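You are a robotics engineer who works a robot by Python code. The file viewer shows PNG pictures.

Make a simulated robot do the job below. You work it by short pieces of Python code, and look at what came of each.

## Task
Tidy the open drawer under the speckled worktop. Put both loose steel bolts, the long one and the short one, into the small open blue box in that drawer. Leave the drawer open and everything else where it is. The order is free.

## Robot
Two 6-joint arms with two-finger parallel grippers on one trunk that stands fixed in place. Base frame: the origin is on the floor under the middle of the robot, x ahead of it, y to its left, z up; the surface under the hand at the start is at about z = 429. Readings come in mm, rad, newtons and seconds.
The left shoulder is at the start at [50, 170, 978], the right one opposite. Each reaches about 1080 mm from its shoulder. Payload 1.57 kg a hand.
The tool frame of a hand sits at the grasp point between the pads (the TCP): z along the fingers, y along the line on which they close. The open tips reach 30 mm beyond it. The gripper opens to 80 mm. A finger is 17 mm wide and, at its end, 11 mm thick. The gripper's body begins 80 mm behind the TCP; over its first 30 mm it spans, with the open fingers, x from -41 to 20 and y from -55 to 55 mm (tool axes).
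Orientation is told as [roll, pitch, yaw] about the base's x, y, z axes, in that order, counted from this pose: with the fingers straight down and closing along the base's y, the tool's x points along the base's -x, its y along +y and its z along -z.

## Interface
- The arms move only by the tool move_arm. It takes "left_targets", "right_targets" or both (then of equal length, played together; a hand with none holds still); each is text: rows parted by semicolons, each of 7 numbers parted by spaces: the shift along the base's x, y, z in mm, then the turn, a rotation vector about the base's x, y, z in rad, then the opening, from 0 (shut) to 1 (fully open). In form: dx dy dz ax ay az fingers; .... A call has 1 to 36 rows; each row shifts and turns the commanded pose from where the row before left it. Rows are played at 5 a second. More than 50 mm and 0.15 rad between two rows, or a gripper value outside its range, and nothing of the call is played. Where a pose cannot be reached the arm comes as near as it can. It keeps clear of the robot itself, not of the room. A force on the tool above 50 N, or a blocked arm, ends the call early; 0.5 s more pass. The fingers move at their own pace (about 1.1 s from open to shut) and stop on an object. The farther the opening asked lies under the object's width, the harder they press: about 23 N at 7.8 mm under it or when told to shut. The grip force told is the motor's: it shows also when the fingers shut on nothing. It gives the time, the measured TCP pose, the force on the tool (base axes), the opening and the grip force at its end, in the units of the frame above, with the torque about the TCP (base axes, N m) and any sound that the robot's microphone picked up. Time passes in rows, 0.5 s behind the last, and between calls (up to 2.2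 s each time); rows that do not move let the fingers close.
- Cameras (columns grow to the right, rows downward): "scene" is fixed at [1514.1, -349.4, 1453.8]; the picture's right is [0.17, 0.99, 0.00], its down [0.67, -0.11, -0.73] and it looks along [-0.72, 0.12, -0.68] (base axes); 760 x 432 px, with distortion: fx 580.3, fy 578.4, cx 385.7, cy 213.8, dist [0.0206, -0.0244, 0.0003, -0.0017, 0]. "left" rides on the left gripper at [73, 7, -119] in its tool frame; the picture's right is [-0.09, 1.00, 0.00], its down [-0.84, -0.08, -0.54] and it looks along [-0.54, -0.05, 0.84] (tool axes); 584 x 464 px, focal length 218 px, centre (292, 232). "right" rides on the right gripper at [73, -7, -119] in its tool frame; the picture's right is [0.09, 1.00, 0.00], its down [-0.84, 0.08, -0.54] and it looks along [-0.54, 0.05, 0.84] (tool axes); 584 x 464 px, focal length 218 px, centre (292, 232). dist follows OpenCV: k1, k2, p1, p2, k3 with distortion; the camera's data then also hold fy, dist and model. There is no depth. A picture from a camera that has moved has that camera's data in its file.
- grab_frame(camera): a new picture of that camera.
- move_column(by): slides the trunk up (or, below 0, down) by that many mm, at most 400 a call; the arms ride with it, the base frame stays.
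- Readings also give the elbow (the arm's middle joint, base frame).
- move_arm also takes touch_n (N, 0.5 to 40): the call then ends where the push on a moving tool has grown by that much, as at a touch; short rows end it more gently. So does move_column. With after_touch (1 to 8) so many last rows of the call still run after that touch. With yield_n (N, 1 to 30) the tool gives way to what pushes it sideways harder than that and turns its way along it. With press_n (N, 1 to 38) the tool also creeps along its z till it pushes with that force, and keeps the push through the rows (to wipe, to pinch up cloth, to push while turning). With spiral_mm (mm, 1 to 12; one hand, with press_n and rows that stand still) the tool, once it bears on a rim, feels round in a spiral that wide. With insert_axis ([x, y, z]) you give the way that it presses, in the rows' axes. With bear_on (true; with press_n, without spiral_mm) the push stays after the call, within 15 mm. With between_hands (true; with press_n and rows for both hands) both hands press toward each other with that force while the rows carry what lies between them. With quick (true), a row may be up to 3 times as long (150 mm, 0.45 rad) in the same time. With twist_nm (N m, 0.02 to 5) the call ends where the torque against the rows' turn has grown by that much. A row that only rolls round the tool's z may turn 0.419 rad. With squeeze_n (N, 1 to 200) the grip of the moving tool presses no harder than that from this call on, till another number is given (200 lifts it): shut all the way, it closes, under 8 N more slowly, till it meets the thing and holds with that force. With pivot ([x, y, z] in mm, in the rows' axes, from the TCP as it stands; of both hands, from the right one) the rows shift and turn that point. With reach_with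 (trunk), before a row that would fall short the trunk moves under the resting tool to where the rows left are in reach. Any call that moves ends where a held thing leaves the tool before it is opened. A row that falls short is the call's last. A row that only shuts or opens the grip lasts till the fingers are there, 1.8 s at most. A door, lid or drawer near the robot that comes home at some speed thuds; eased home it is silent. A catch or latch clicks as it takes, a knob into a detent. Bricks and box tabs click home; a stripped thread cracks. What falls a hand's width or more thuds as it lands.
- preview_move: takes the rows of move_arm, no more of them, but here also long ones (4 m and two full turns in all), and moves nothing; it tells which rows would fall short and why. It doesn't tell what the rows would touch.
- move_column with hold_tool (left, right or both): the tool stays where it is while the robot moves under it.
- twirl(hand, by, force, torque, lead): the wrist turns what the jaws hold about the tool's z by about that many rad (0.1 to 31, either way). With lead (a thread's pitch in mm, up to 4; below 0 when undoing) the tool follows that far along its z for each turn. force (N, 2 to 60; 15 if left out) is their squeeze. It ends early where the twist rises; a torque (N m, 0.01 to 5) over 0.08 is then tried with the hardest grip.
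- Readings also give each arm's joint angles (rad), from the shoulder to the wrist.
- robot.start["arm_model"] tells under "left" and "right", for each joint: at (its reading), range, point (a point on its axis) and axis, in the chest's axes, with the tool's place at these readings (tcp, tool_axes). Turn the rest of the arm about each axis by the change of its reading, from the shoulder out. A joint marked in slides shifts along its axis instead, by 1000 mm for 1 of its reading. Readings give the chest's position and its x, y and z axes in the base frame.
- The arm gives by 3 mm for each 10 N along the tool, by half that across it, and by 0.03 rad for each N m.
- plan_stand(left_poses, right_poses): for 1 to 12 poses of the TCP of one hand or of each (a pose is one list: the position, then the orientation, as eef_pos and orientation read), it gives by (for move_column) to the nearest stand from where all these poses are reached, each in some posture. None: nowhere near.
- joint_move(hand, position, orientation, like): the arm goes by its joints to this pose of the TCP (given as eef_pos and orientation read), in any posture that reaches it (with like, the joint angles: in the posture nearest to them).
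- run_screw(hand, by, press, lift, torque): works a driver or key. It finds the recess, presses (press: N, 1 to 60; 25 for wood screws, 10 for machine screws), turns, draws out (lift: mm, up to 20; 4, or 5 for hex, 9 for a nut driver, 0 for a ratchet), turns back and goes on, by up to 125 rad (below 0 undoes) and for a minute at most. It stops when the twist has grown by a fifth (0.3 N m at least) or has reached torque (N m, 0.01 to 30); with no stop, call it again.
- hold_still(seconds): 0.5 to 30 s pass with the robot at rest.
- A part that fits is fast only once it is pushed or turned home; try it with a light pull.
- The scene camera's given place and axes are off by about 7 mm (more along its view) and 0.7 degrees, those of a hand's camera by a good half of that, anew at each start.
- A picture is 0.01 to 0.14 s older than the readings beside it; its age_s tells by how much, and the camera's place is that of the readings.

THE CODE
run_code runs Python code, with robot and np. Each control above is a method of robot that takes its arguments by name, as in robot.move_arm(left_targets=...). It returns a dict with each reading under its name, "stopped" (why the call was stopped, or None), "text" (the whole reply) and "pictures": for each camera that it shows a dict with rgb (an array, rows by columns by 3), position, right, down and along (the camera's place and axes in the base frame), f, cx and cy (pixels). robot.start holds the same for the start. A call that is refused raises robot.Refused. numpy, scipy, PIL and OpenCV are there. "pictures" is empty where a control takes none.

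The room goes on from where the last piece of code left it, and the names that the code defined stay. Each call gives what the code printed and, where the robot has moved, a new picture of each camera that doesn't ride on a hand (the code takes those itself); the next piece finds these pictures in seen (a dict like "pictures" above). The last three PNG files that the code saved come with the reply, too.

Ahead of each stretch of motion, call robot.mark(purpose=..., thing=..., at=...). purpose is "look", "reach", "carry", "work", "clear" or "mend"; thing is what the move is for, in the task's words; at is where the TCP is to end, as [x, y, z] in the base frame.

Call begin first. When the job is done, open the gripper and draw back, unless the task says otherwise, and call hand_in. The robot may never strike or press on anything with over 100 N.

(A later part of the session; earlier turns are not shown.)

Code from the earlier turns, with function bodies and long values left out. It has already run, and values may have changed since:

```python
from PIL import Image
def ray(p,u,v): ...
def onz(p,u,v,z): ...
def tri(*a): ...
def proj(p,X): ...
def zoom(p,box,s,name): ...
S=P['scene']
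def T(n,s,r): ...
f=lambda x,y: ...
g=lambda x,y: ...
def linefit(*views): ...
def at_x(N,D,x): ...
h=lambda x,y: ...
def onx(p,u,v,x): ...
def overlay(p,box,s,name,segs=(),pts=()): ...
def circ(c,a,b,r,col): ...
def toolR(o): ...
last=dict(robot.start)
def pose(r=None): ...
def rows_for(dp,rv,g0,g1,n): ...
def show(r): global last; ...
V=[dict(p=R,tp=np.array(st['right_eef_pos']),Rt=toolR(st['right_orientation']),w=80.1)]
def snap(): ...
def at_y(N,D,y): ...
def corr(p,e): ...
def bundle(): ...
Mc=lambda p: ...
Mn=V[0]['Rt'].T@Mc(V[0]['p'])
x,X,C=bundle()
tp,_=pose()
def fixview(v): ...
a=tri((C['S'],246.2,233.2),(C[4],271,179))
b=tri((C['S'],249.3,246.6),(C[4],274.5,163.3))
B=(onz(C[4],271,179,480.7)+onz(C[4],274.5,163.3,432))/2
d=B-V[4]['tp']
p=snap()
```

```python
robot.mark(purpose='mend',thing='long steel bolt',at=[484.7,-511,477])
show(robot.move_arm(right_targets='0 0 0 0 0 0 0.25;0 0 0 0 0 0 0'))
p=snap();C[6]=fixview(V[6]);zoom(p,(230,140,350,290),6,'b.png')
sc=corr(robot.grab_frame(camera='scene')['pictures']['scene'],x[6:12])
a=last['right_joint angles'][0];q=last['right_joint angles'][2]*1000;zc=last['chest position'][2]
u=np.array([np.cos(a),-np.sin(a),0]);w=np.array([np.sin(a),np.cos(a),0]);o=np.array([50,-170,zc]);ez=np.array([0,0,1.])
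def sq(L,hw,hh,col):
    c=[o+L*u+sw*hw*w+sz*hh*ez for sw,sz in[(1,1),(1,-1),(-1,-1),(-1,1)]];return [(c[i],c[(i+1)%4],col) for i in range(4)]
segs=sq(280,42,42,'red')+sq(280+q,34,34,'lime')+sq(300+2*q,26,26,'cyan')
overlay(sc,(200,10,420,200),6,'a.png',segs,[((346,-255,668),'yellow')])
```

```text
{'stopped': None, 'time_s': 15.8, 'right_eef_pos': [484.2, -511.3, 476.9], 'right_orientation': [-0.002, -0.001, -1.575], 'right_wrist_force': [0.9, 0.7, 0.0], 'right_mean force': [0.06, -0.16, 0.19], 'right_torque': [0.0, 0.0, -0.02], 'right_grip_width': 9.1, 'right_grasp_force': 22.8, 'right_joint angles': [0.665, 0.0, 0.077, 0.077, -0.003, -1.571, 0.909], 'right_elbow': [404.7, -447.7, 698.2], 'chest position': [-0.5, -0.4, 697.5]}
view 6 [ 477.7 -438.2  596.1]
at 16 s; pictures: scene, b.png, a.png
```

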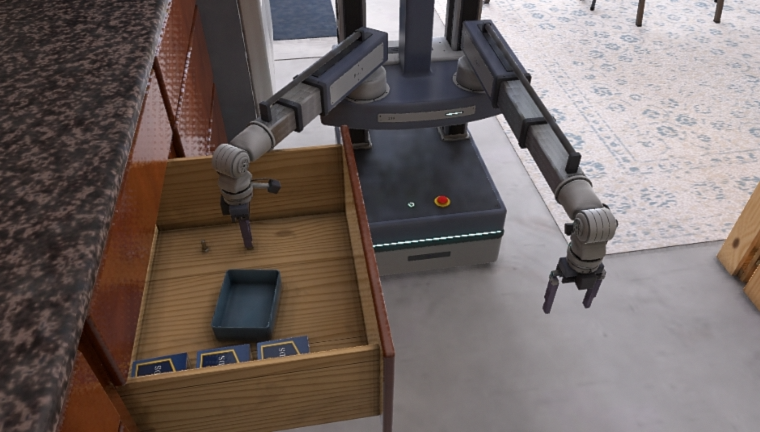

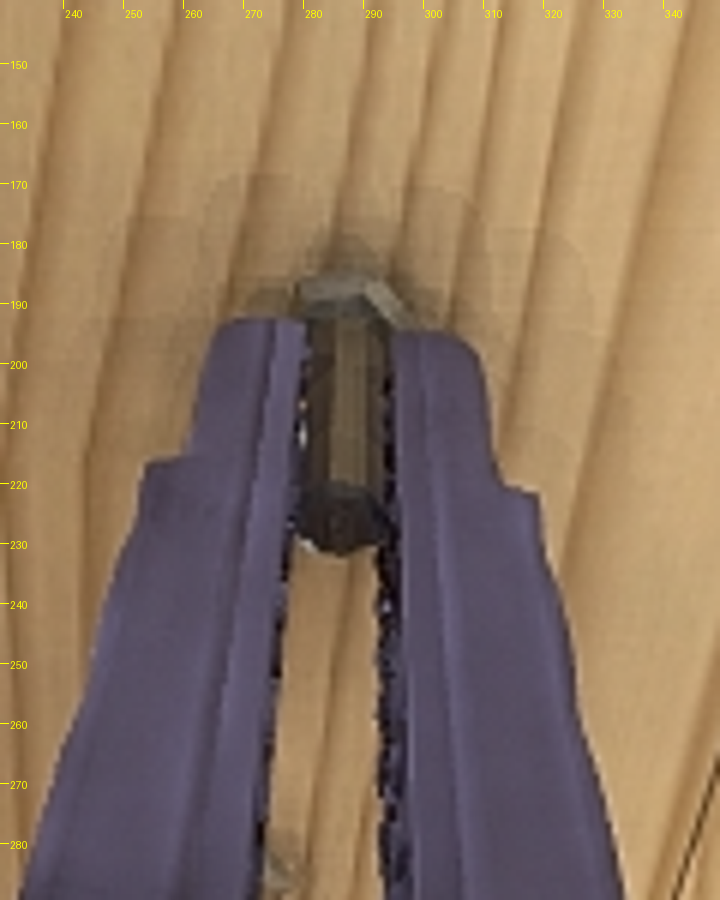

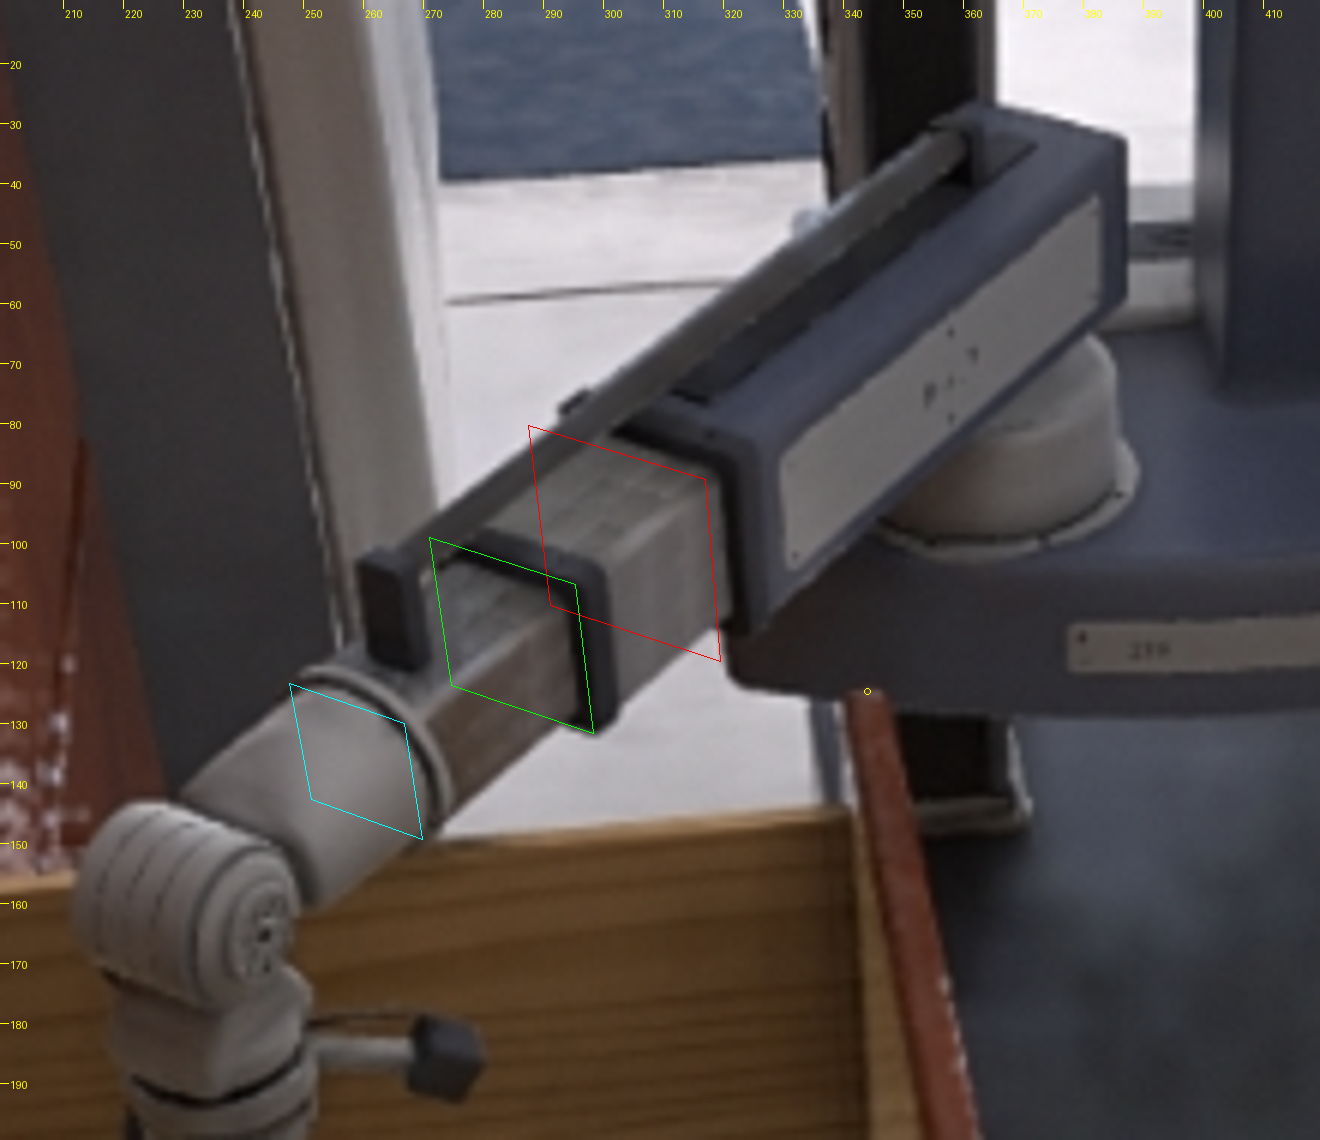

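```python
zpick=last['right_eef_pos'][2]
robot.mark(purpose='carry',thing='long steel bolt',at=[708,-512,481])
show(robot.move_column(by=70))
assert last['stopped'] is None and last['right_grip_width']>6
tp,_=pose()
show(robot.move_arm(right_targets=rows_for([708-tp[0],-512-tp[1],0],[0,0,0],0,0,11)))
p=snap();C[7]=fixview(V[7]);Image.fromarray(p['rgb']).resize((1168,928),Image.LANCZOS).save('a.png')
```

```text
{'stopped': None, 'time_s': 16.9, 'right_eef_pos': [484.9, -510.3, 548.9], 'right_orientation': [-0.002, -0.001, -1.575], 'right_wrist_force': [-1.0, 0.3, -0.2], 'right_torque': [-0.04, -0.03, 0.0], 'right_grip_width': 9.1, 'right_grasp_force': 22.7, 'right_joint angles': [0.665, 0.0, 0.077, 0.077, -0.003, -1.571, 0.909], 'right_elbow': [401.7, -449.8, 768.4], 'chest position': [0.1, -0.0, 769.2]}
{'stopped': None, 'time_s': 19.6, 'right_eef_pos': [708.3, -512.5, 546.1], 'right_orientation': [-0.002, -0.001, -1.575], 'right_wrist_force': [0.7, 0.0, -1.0], 'right_torque': [0.0, -0.01, 0.0], 'right_grip_width': 9.1, 'right_grasp_force': 23.4, 'right_joint angles': [0.478, 0.0, 0.171, 0.171, -0.003, -1.571, 1.096], 'right_elbow': [620.5, -466.6, 769.6], 'chest position': [-0.1, -1.6, 768.1]}
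view 7 [ 701.5 -438.7  666.5]
at 20 s; pictures: scene, a.png
```

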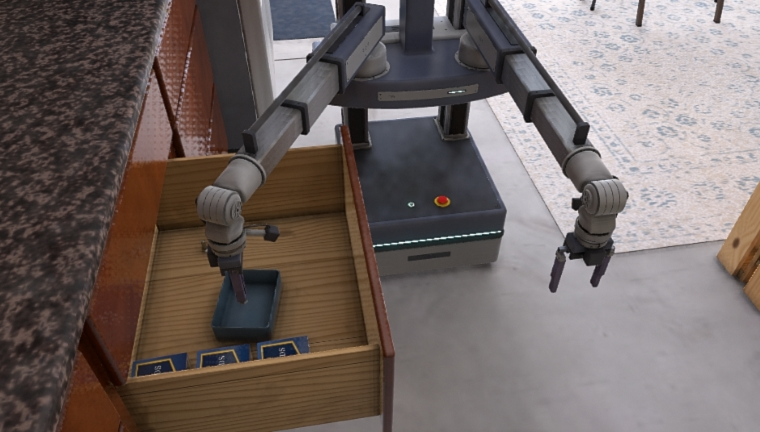

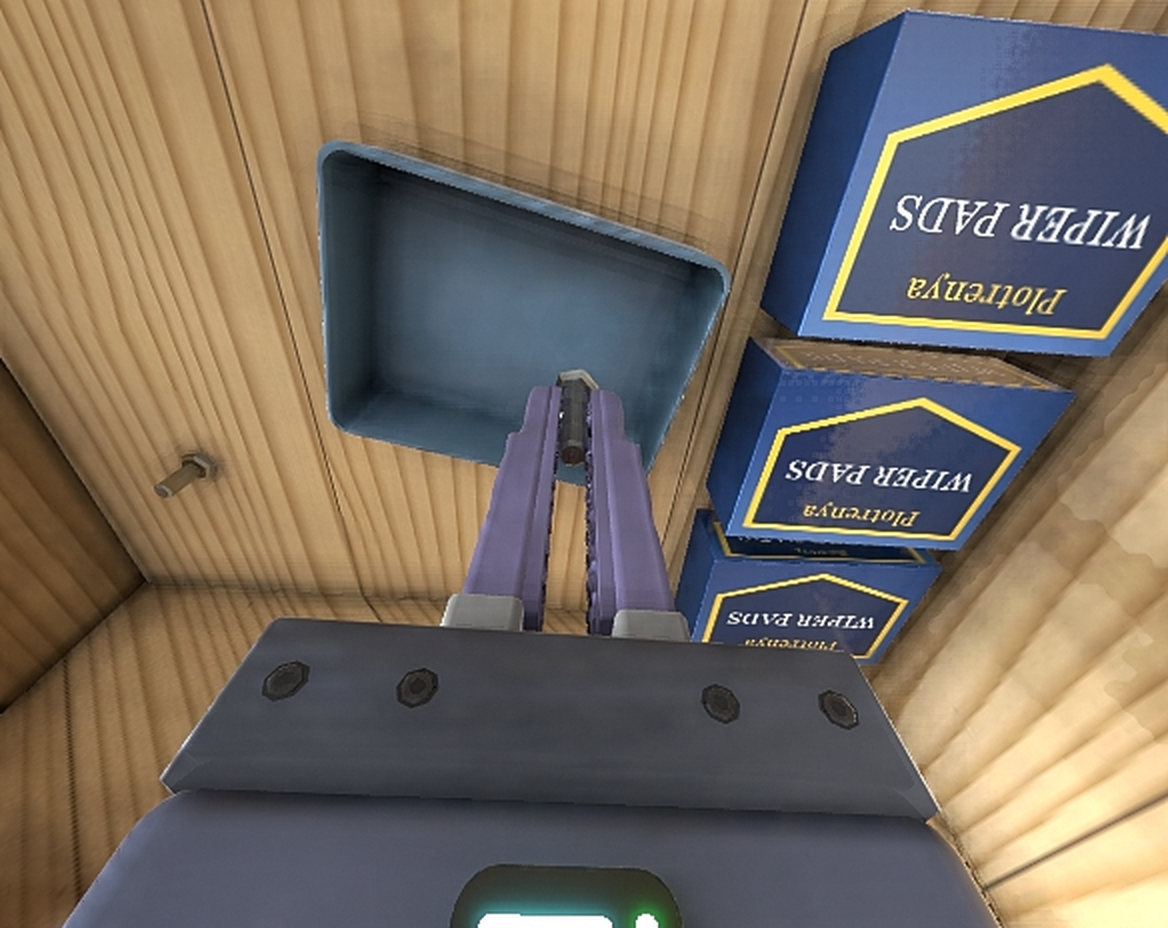

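```python
robot.mark(purpose='carry',thing='long steel bolt',at=[708,-512,479])
show(robot.move_column(by=-68,touch_n=3))
p=snap();C[8]=fixview(V[8]);print(V[8]['tp']);Image.fromarray(p['rgb']).resize((1168,928),Image.LANCZOS).save('a.png')
```

```text
{'stopped': 'the force on the tool changed by as much as was asked; the commanded pose is now the measured one', 'time_s': 24.4, 'right_eef_pos': [708.3, -513.4, 481.5], 'right_orientation': [-0.002, -0.001, -1.575], 'right_wrist_force': [0.1, 0.9, 1.9], 'right_torque': [-0.01, -0.01, -0.01], 'right_grip_width': 9.1, 'right_grasp_force': 23.1, 'right_joint angles': [0.48, 0.0, 0.171, 0.171, -0.003, -1.571, 1.094], 'right_elbow': [619.9, -466.9, 702.8], 'chest position': [1.2, -1.0, 700.4]}
view 8 [ 701.9 -439.   599.2]
[ 708.4482399  -512.12139695  480.24882572]
at 24 s; pictures: scene, a.png
```

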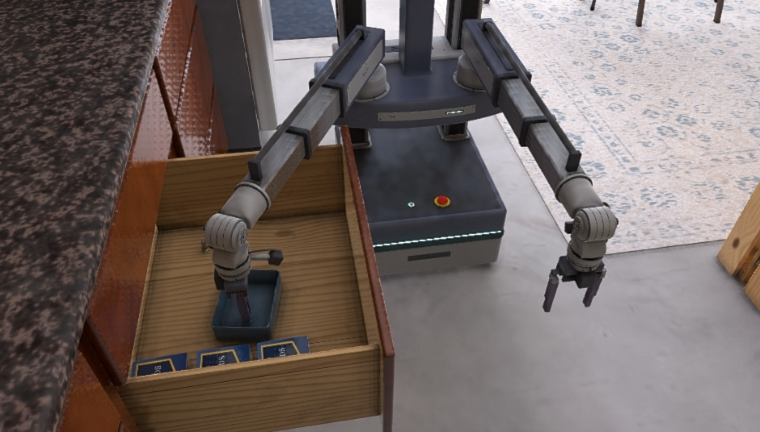

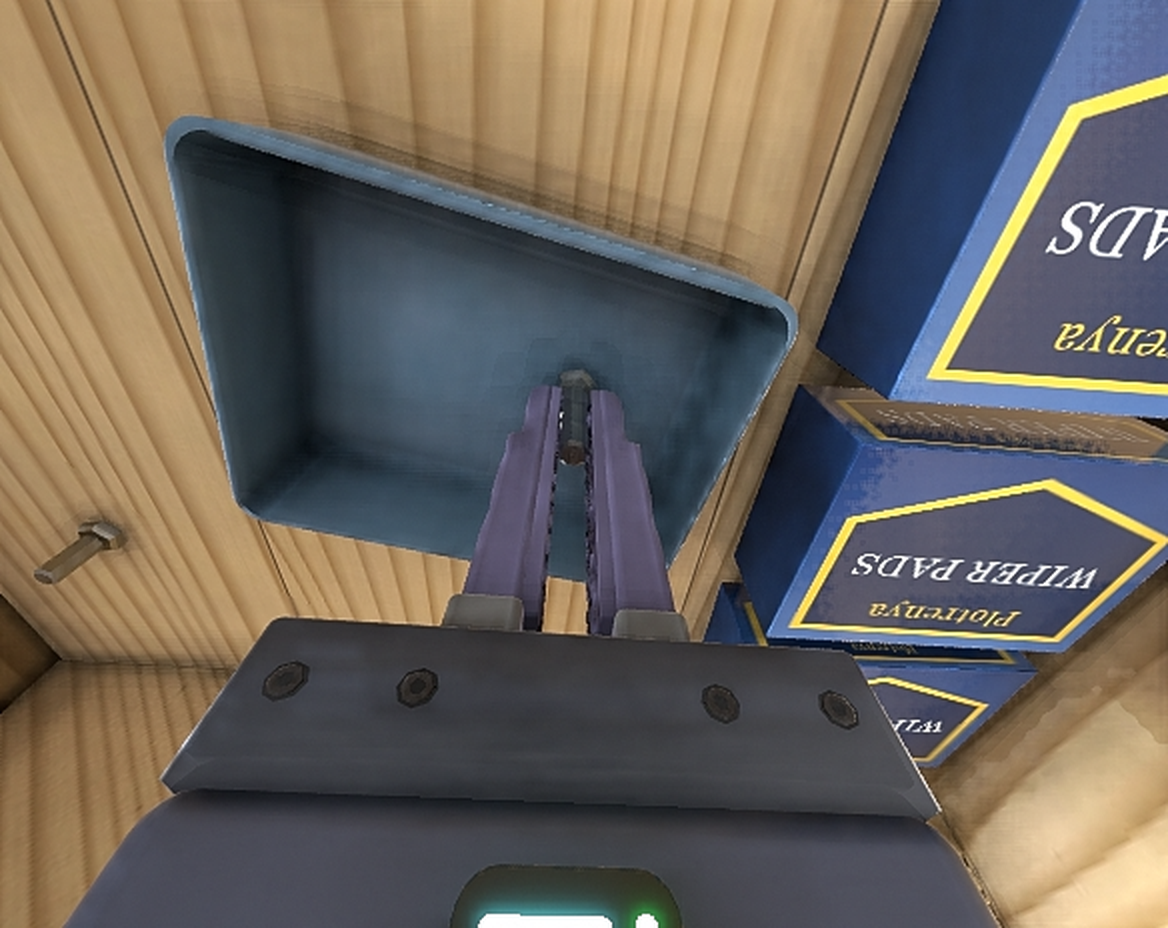

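```python
robot.mark(purpose='clear',thing='long steel bolt',at=[708,-512,535])
show(robot.move_arm(right_targets='0 0 0 0 0 0 0.25;0 0 0 0 0 0 0.42'))
show(robot.move_column(by=54))
p=snap();C[9]=fixview(V[9]);Image.fromarray(p['rgb']).resize((1168,928),Image.LANCZOS).save('a.png')
def rows_tilt(dxy,th0,th1,g0,n):
    t=np.linspace(0,1,n+1); s=0.5*t+0.5*(3*t**2-2*t**3); th=th0+(th1-th0)*s; z=220*(1-np.cos(th))
    return ';'.join('%.3f %.3f %.3f %.5f 0 0 %.3f'%(dxy[0]*(s[i+1]-s[i]),dxy[1]*(s[i+1]-s[i]),z[i+1]-z[i],-(th[i+1]-th[i]),g0) for i in range(n))
tp=(V[9]['tp']+V[9]['tp_read'])/2
rows=rows_tilt([473.5-tp[0],-611.6-tp[1]],0,np.radians(10),0.42,10)
pv=robot.preview_move(right_targets=rows)['text'];print(pv)
if 'every row' in pv and last['stopped'] is None:
    robot.mark(purpose='reach',thing='short steel bolt',at=[473.5,-611.6,472])
    show(robot.move_arm(right_targets=rows))
    p=snap();C[10]=fixview(V[10]);print(V[10]['tp']);Image.fromarray(p['rgb']).resize((1168,928),Image.LANCZOS).save('b.png')
```

```text
{'stopped': None, 'time_s': 25.8, 'right_eef_pos': [709.5, -513.8, 480.7], 'right_orientation': [-0.004, -0.001, -1.575], 'right_wrist_force': [-0.2, -0.2, 0.2], 'right_mean force': [0.03, -0.06, 0.2], 'right_torque': [0.01, -0.01, -0.01], 'right_grip_width': 34.3, 'right_grasp_force': 0.0, 'right_joint angles': [0.48, 0.0, 0.171, 0.171, -0.003, -1.573, 1.094], 'right_elbow': [620.4, -466.7, 703.5], 'chest position': [1.3, -1.0, 699.9]}
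{'stopped': None, 'time_s': 27.0, 'right_eef_pos': [707.8, -512.9, 533.8], 'right_orientation': [-0.004, -0.001, -1.575], 'right_wrist_force': [0.2, -0.2, 0.6], 'right_torque': [0.0, -0.04, 0.01], 'right_grip_width': 34.3, 'right_grasp_force': 0.2, 'right_joint angles': [0.48, 0.0, 0.171, 0.171, -0.003, -1.573, 1.094], 'right_elbow': [620.8, -464.0, 755.2], 'chest position': [0.9, 0.8, 755.2]}
view 9 [ 702.  -440.3  654.8]
every row is in reach
{'stopped': None, 'time_s': 29.5, 'right_eef_pos': [474.8, -612.2, 537.9], 'right_orientation': [-0.003, -0.179, -1.573], 'right_wrist_force': [0.4, -0.6, -0.2], 'right_torque': [0.0, 0.02, 0.02], 'right_grip_width': 34.3, 'right_grasp_force': 0.1, 'right_joint angles': [0.757, 0.0, 0.093, 0.093, -0.133, -1.45, 0.824], 'right_elbow': [401.8, -501.9, 756.2], 'chest position': [0.7, 0.8, 755.2]}
view 10 [ 468.6 -519.5  643. ]
[ 474.76828544 -612.37824714  538.71872908]
at 30 s; pictures: scene, a.png, b.png
```

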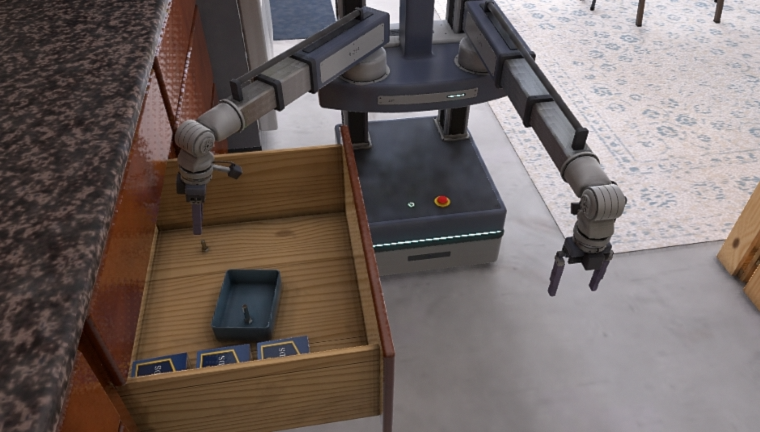

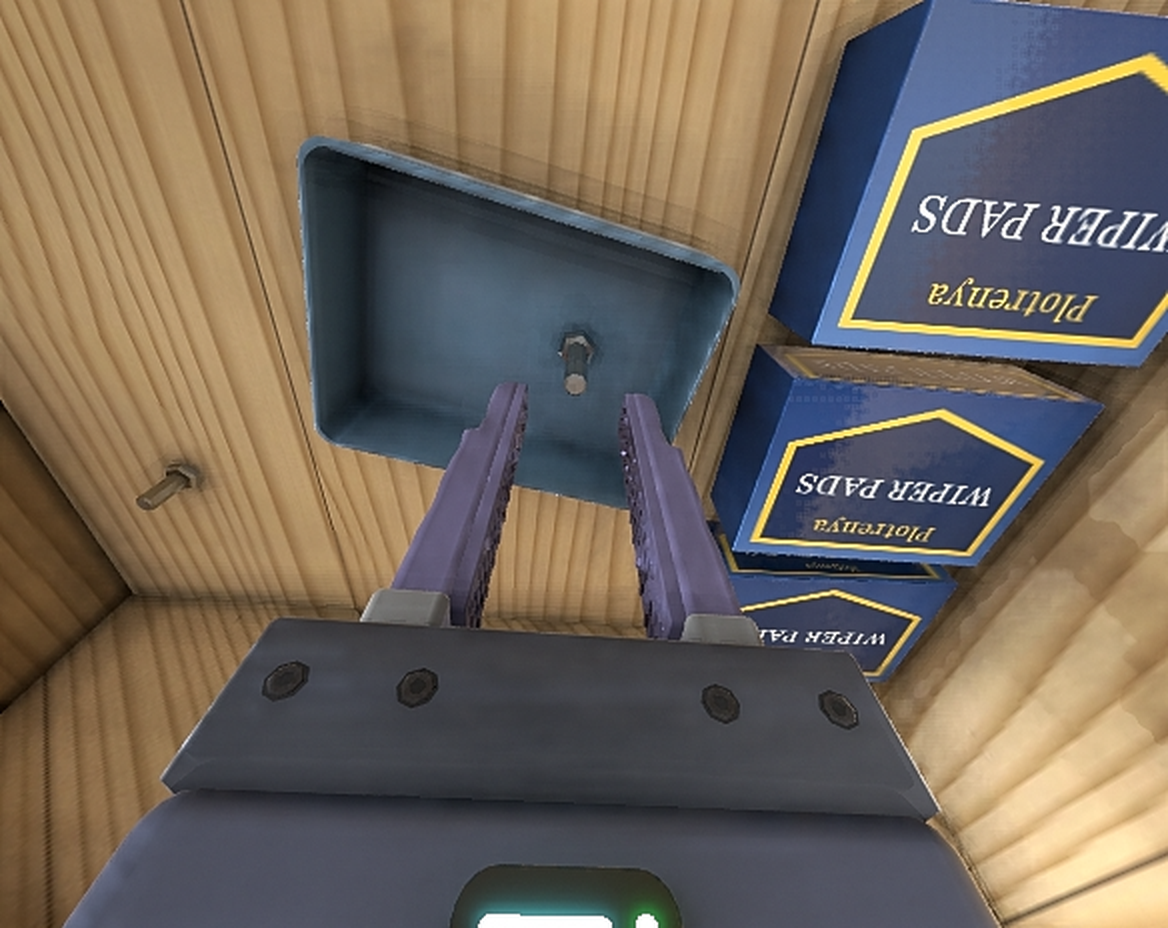

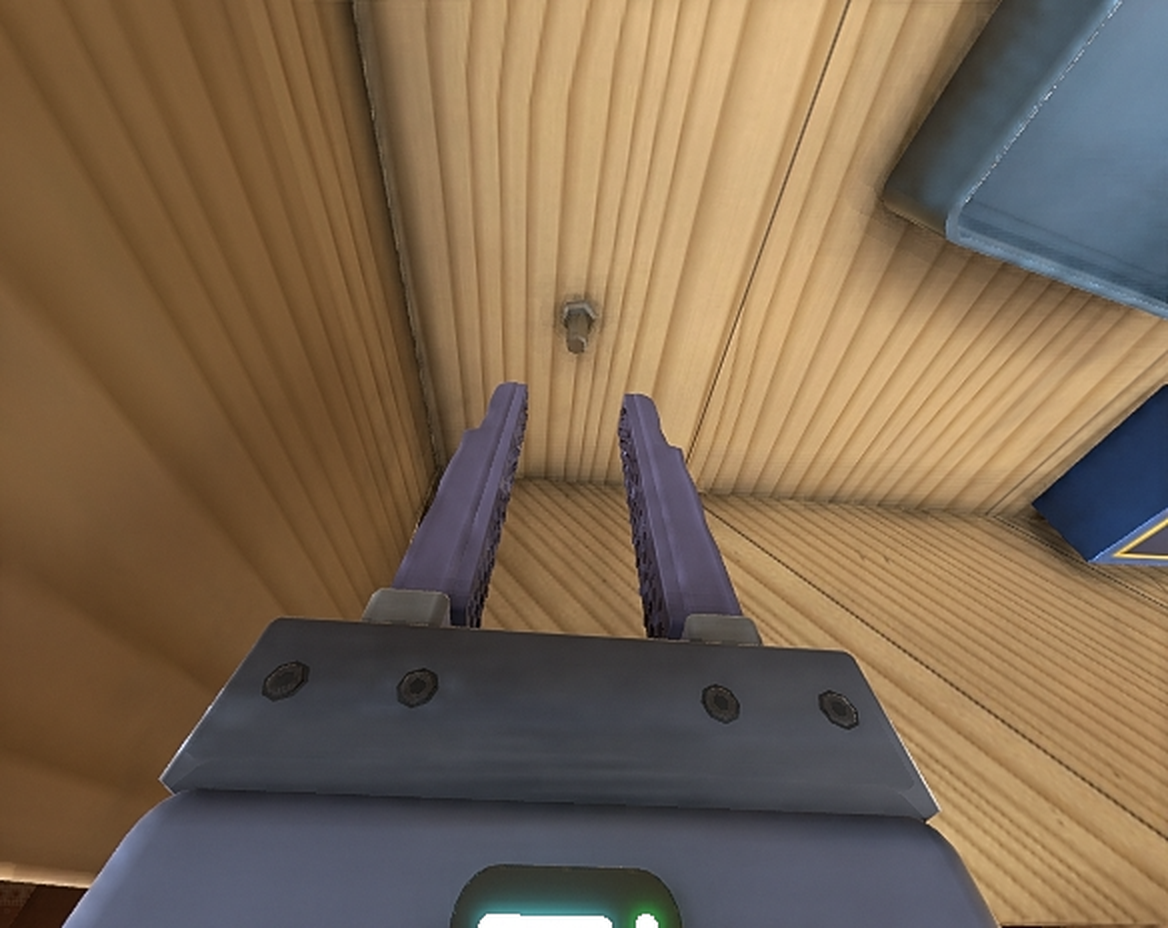

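```python
print(onz(C[10],*g(576.5,344),460),onz(C[10],*g(579,314),432))
robot.mark(purpose='reach',thing='short steel bolt',at=[474,-612,471])
show(robot.move_column(by=-67.5))
p=snap();C[11]=fixview(V[11]);print(V[11]['tp']);zoom(p,(230,140,350,290),8,'b.png')
for n in('short top','short foot'): print(n,'in tool',(V[11]['Rt'].T@(X[n]-V[11]['tp'])).round(1),proj(C[11],X[n]))
```

```text
[ 474.4159079  -617.56360019  460.        ] [ 474.73704206 -615.92608278  432.        ]
{'stopped': None, 'time_s': 30.9, 'right_eef_pos': [475.0, -613.4, 470.9], 'right_orientation': [-0.003, -0.179, -1.573], 'right_wrist_force': [0.4, 0.7, 0.1], 'right_torque': [0.01, 0.04, 0.02], 'right_grip_width': 34.3, 'right_grasp_force': 0.1, 'right_joint angles': [0.757, 0.0, 0.093, 0.093, -0.133, -1.452, 0.822], 'right_elbow': [403.6, -505.3, 689.0], 'chest position': [1.5, 0.2, 687.5]}
view 11 [ 468.4 -517.6  577.3]
[ 474.52528016 -610.38712378  472.93510838]
short top in tool [-2.6 -0.9 13.5] [284.4705171 217.5242882]
short foot in tool [ 2.3 -0.9 41.6] [285.70808972 194.49977128]
at 31 s; pictures: scene, b.png
```

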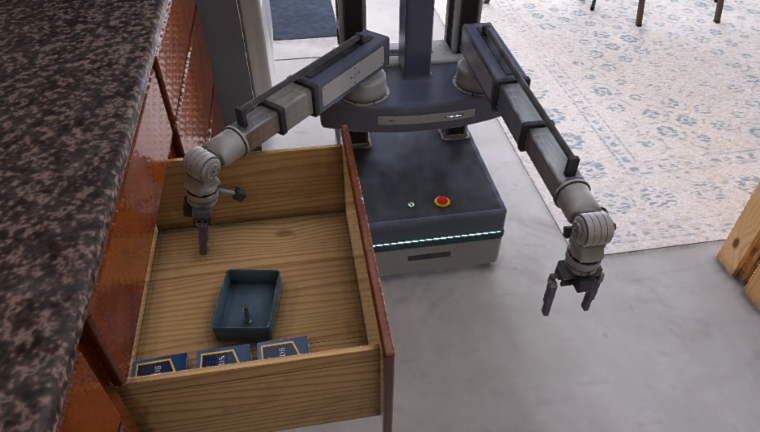

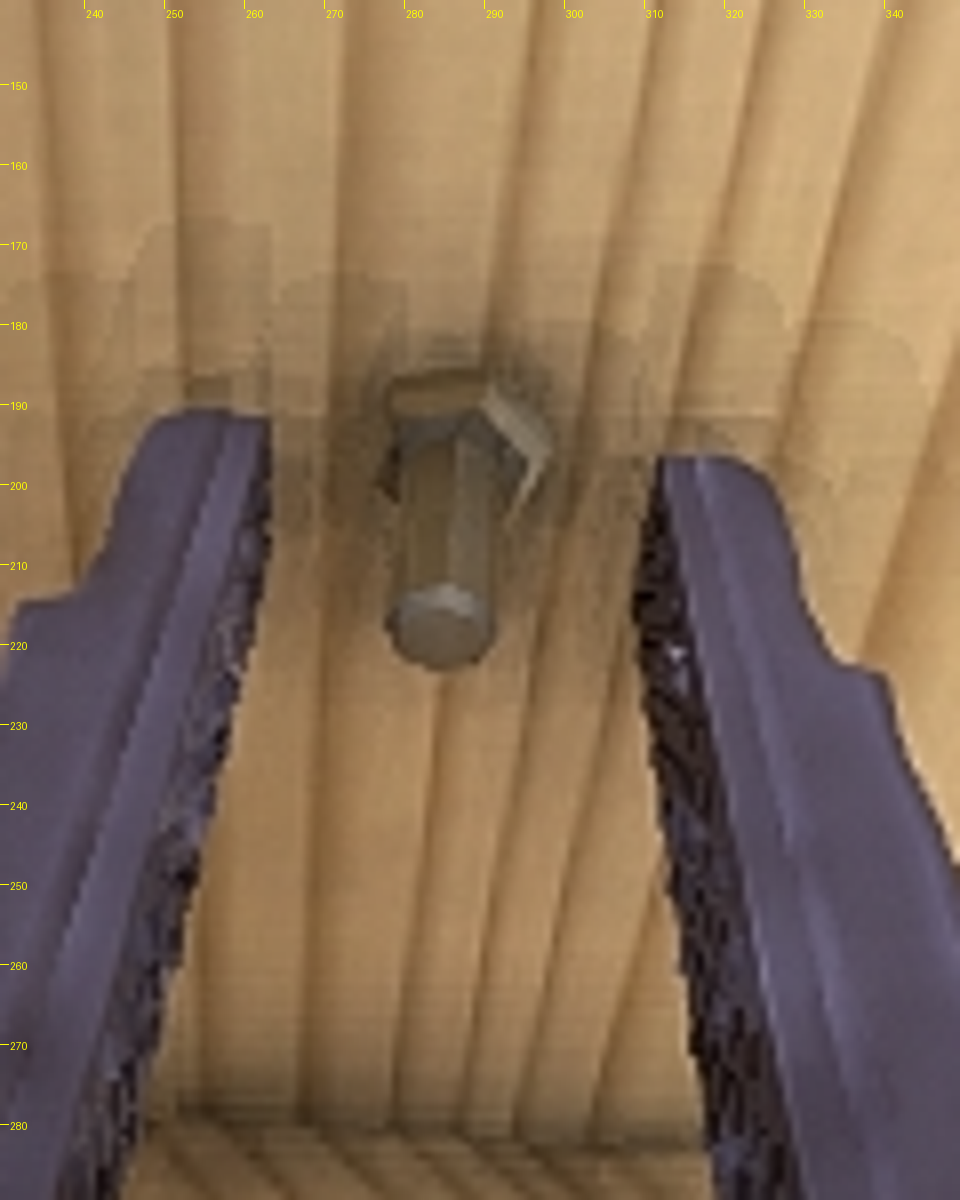

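```python
robot.mark(purpose='reach',thing='short steel bolt',at=[474,-613,471])
show(robot.move_arm(right_targets='-0.7 -0.8 0 0 0 0 0.25;0 0 0 0 0 0 0'))
p=snap();C[12]=fixview(V[12]);zoom(p,(230,140,350,290),5,'a.png')
if 6<last['right_grip_width']<12:
    robot.mark(purpose='carry',thing='short steel bolt',at=[653,-520,475])
    show(robot.move_column(by=70))
    p=snap();C[13]=fixview(V[13]);zoom(p,(230,140,350,290),5,'b.png')
```

```text
{'stopped': None, 'time_s': 31.7, 'right_eef_pos': [473.1, -612.4, 470.5], 'right_orientation': [-0.005, -0.177, -1.573], 'right_wrist_force': [-0.4, 0.0, -0.3], 'right_torque': [-0.01, 0.01, -0.04], 'right_grip_width': 8.6, 'right_grasp_force': 22.7, 'right_joint angles': [0.759, 0.0, 0.093, 0.093, -0.131, -1.452, 0.822], 'right_elbow': [401.9, -504.6, 688.2], 'chest position': [0.4, -0.7, 688.3]}
view 12 [ 467.1 -519.2  575. ]
{'stopped': None, 'time_s': 33.1, 'right_eef_pos': [473.8, -612.8, 541.1], 'right_orientation': [-0.005, -0.177, -1.573], 'right_wrist_force': [0.0, -0.2, -0.4], 'right_torque': [0.02, -0.03, -0.01], 'right_grip_width': 8.5, 'right_grasp_force': 23.6, 'right_joint angles': [0.761, 0.0, 0.093, 0.093, -0.133, -1.452, 0.82], 'right_elbow': [403.8, -504.3, 759.4], 'chest position': [-0.5, -0.3, 758.0]}
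view 13 [ 467.1 -519.   645.4]
at 33 s; pictures: scene, a.png, b.png
```

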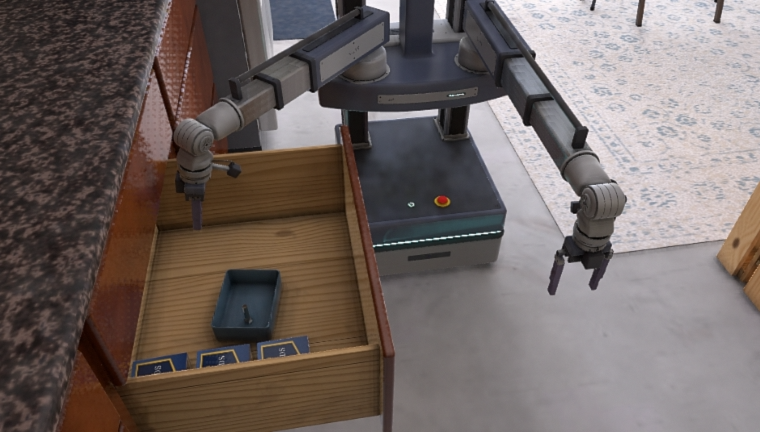

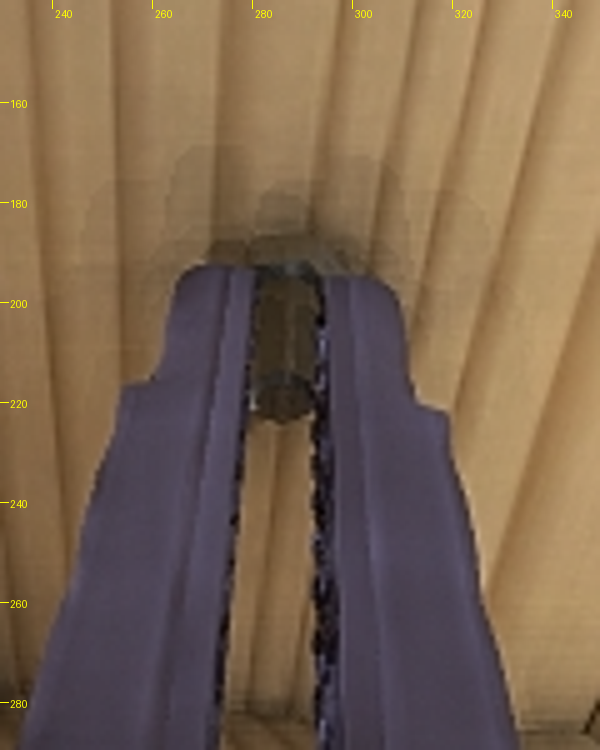

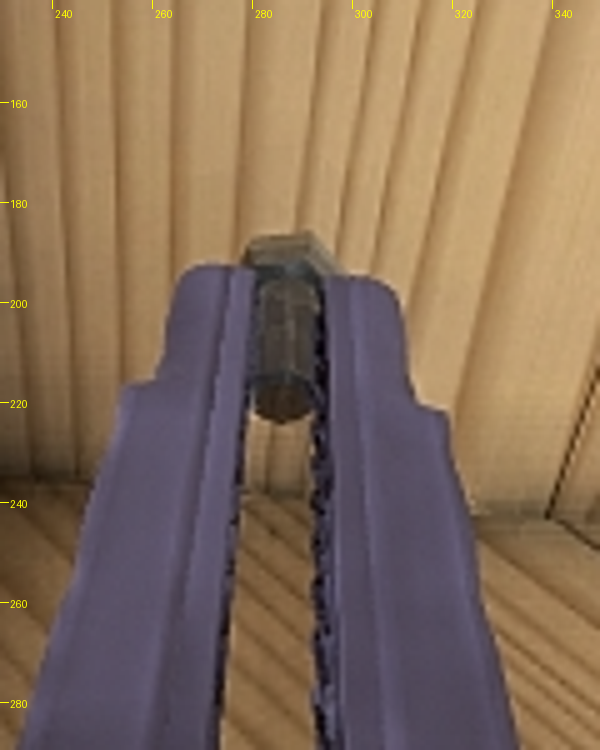

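```python
robot.mark(purpose='carry',thing='short steel bolt',at=[652,-520,474])
tp,_=pose()
show(robot.move_arm(right_targets=rows_for([652-tp[0],-520-tp[1],0],[0,0,0],0,0,11)))
p=snap();Image.fromarray(p['rgb']).resize((1168,928),Image.LANCZOS).save('a.png')
if last['stopped'] is None and last['right_grip_width']>6:
    show(robot.move_column(by=-68.5,touch_n=3))
    p=snap();Image.fromarray(p['rgb']).resize((1168,928),Image.LANCZOS).save('b.png')
```

```text
{'stopped': None, 'time_s': 35.6, 'right_eef_pos': [652.3, -519.9, 540.6], 'right_orientation': [-0.004, -0.177, -1.574], 'right_wrist_force': [-0.4, 0.1, 0.1], 'right_torque': [0.02, -0.01, -0.02], 'right_grip_width': 8.5, 'right_grasp_force': 23.2, 'right_joint angles': [0.476, 0.0, 0.14, 0.14, -0.161, -1.494, 1.105], 'right_elbow': [562.8, -433.3, 759.7], 'chest position': [-0.3, -0.2, 758.1]}
view 14 [ 645.5 -425.7  644.8]
{'stopped': 'the force on the tool changed by as much as was asked; the commanded pose is now the measured one', 'time_s': 40.4, 'right_eef_pos': [652.6, -520.3, 475.5], 'right_orientation': [-0.004, -0.177, -1.573], 'right_wrist_force': [0.3, -0.1, 7.2], 'right_torque': [0.01, 0.04, 0.04], 'right_grip_width': 8.5, 'right_grasp_force': 23.3, 'right_joint angles': [0.476, 0.0, 0.14, 0.14, -0.161, -1.494, 1.103], 'right_elbow': [565.2, -434.1, 694.2], 'chest position': [-0.3, 0.3, 690.4]}
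view 15 [ 645.  -426.7  579.7]
at 40 s; pictures: scene, a.png, b.png
```

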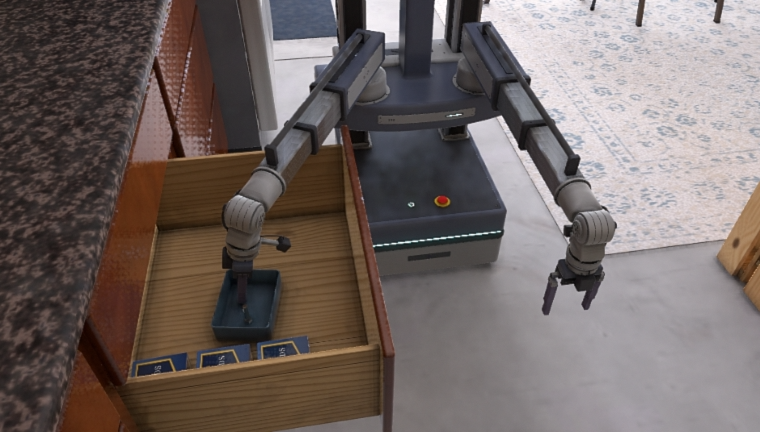

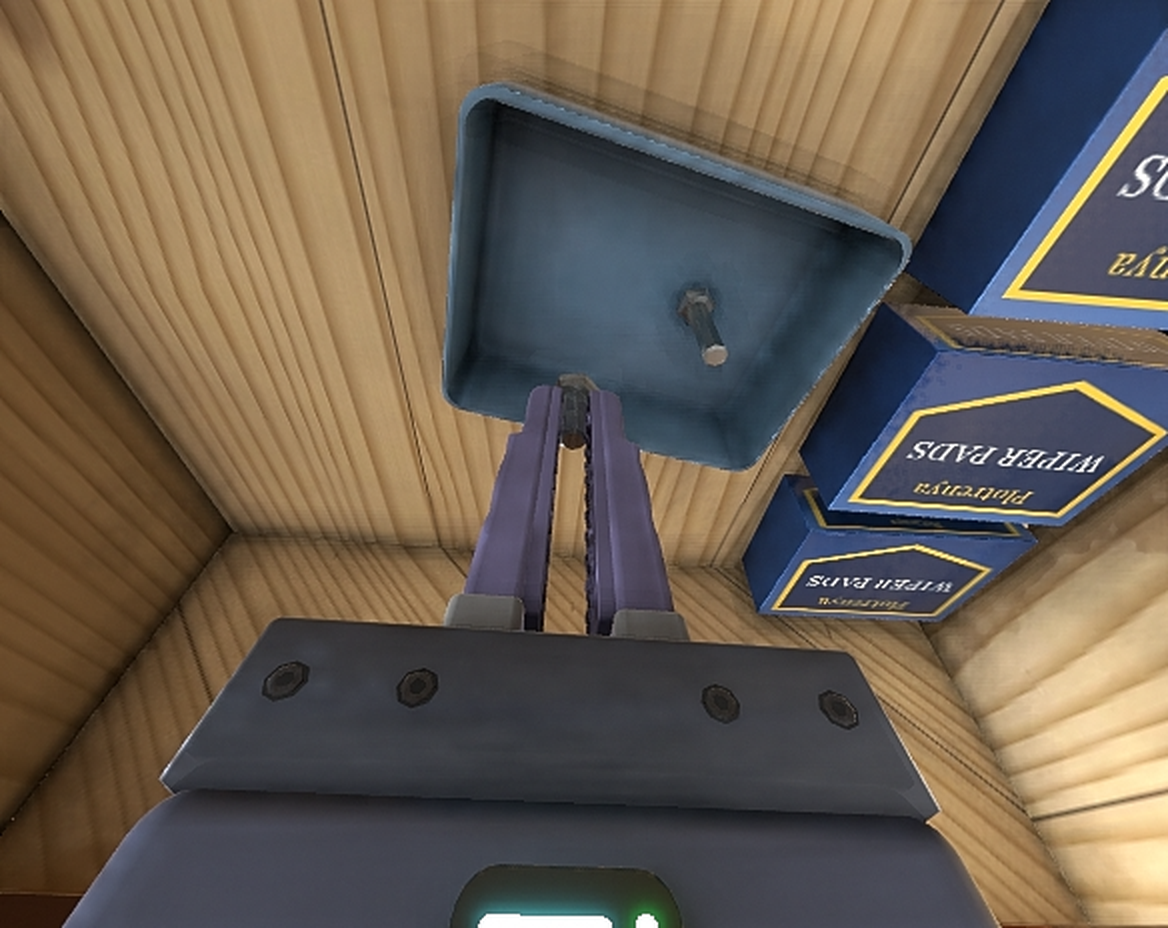

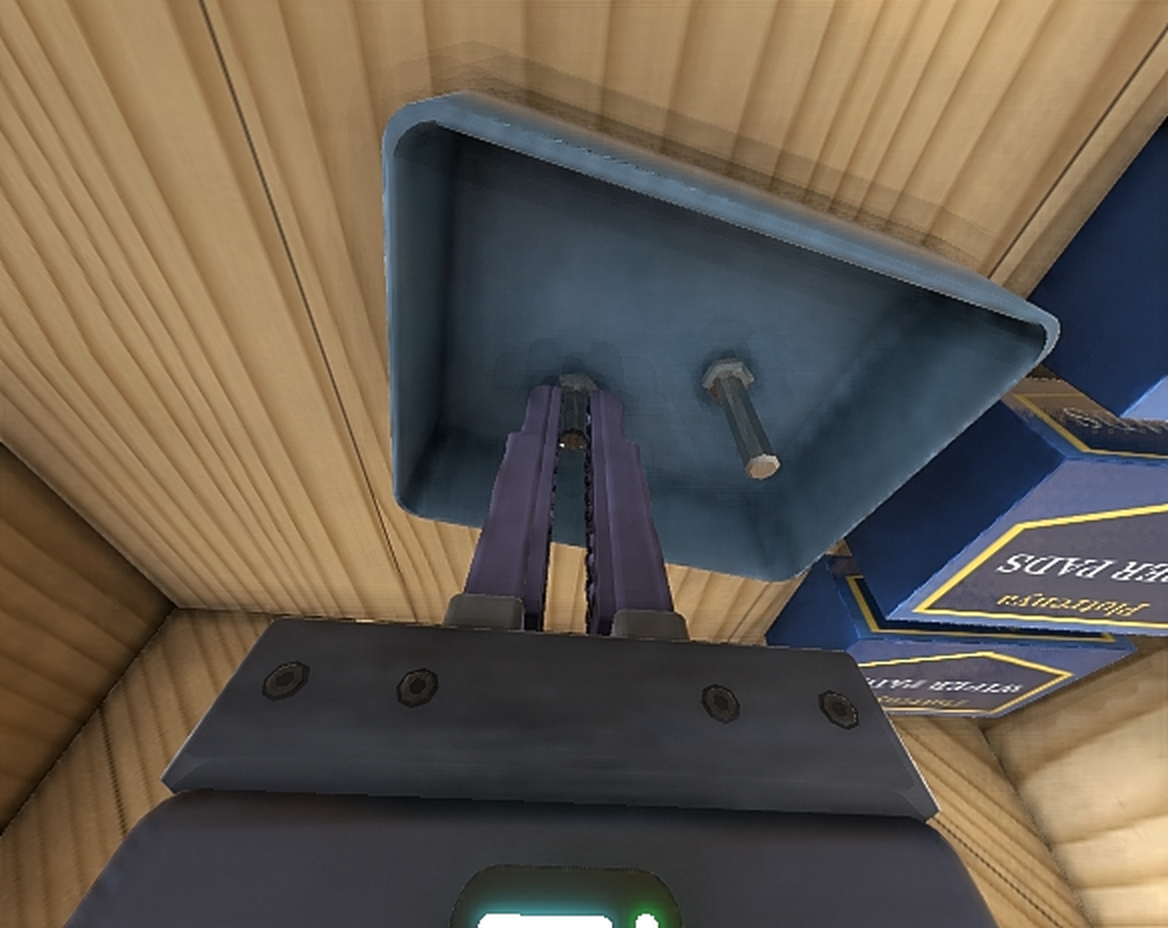

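```python
robot.mark(purpose='clear',thing='short steel bolt',at=[652,-520,755])
show(robot.move_arm(right_targets='0 0 0 0 0 0 0.25;0 0 0 0 0 0 0.52'))
show(robot.move_column(by=280))
p=snap();Image.fromarray(p['rgb']).resize((1168,928),Image.LANCZOS).save('a.png')
s2=robot.grab_frame(camera='scene')['pictures']['scene']
b=(110,120,410,432)
im=Image.new('RGB',(1500,780))
im.paste(Image.fromarray(S['rgb']).crop(b).resize((750,780),Image.LANCZOS),(0,0));im.paste(Image.fromarray(s2['rgb']).crop(b).resize((750,780),Image.LANCZOS),(750,0));im.save('b.png')
```

```text
{'stopped': None, 'time_s': 42.4, 'right_eef_pos': [652.8, -520.8, 475.0], 'right_orientation': [-0.004, -0.175, -1.573], 'right_wrist_force': [0.1, -0.2, 0.1], 'right_mean force': [0.0, 0.03, 1.41], 'right_torque': [-0.03, 0.01, 0.04], 'right_grip_width': 41.5, 'right_grasp_force': 0.1, 'right_joint angles': [0.476, 0.0, 0.14, 0.14, -0.161, -1.496, 1.103], 'right_elbow': [563.2, -437.3, 691.2], 'chest position': [-0.1, 0.1, 690.4]}
{'stopped': None, 'time_s': 45.9, 'right_eef_pos': [652.8, -519.8, 754.6], 'right_orientation': [-0.004, -0.175, -1.573], 'right_wrist_force': [-0.2, 0.0, -0.3], 'right_torque': [0.04, 0.01, 0.01], 'right_grip_width': 41.5, 'right_grasp_force': 0.1, 'right_joint angles': [0.476, 0.0, 0.14, 0.14, -0.161, -1.494, 1.103], 'right_elbow': [562.7, -433.5, 972.5], 'chest position': [1.7, -0.4, 971.7]}
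view 16 [ 646.1 -426.2  860.3]
at 46 s; pictures: scene, a.png, b.png
```

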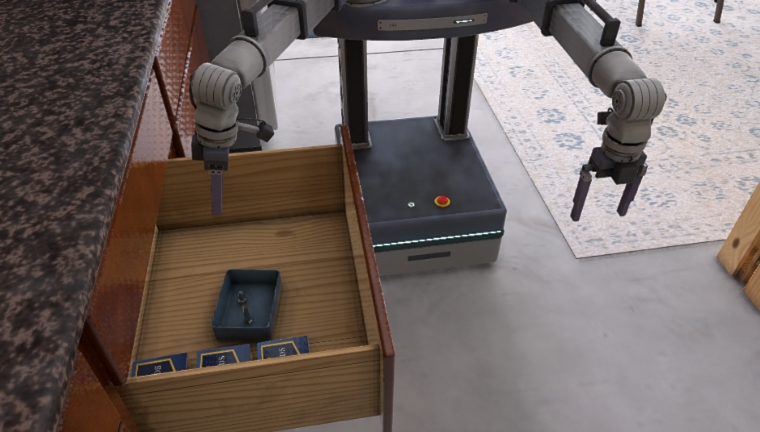

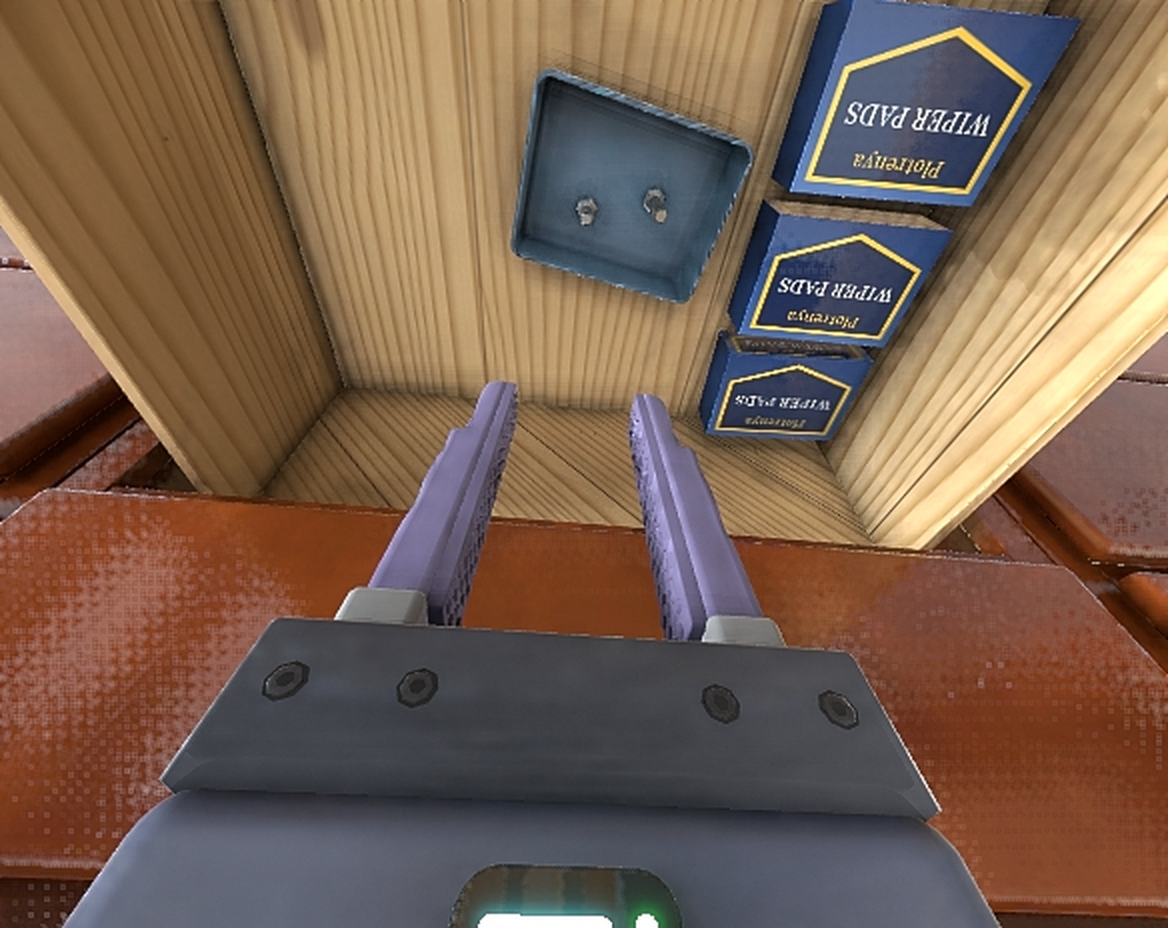

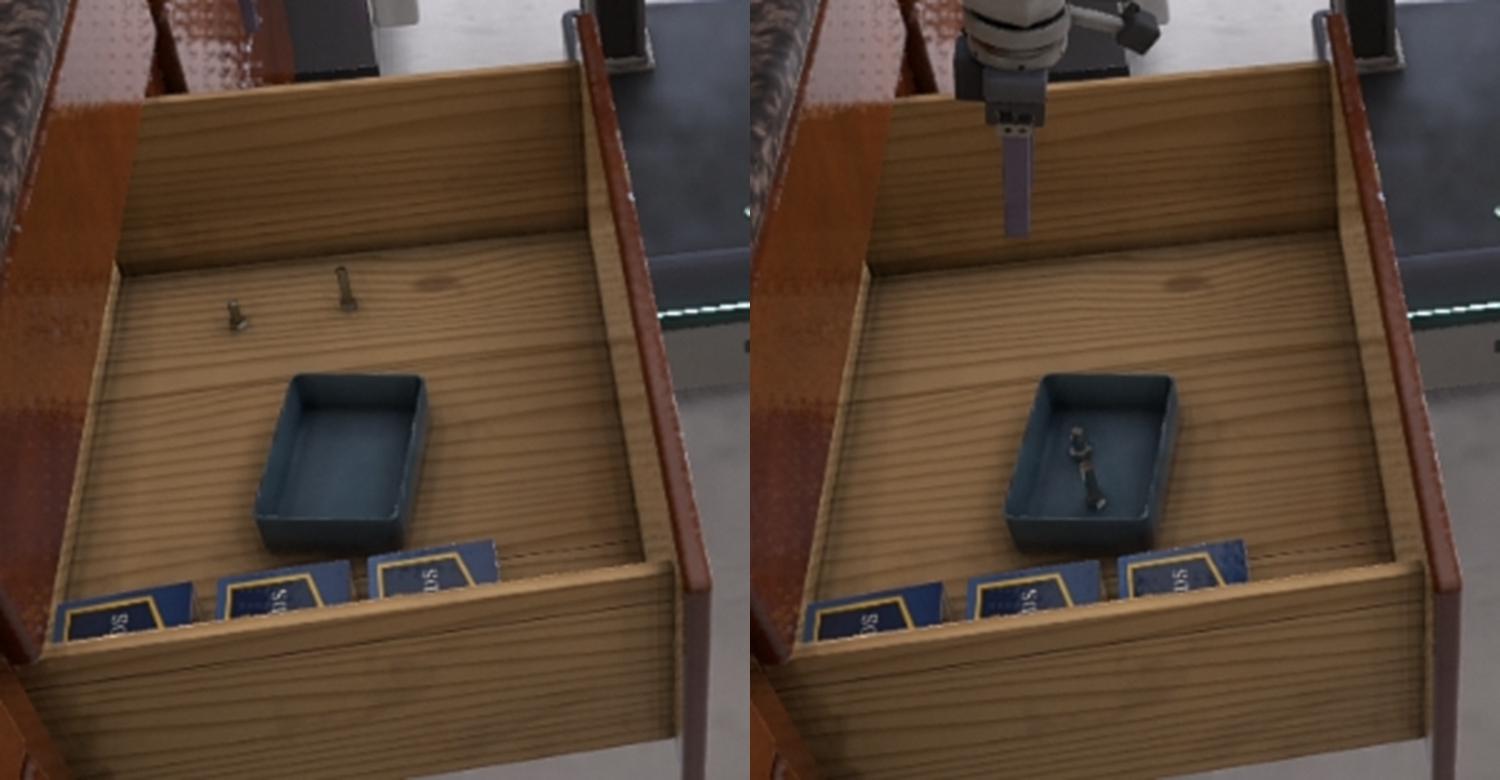

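Request:
hand_in()

```text
Handed in.
```

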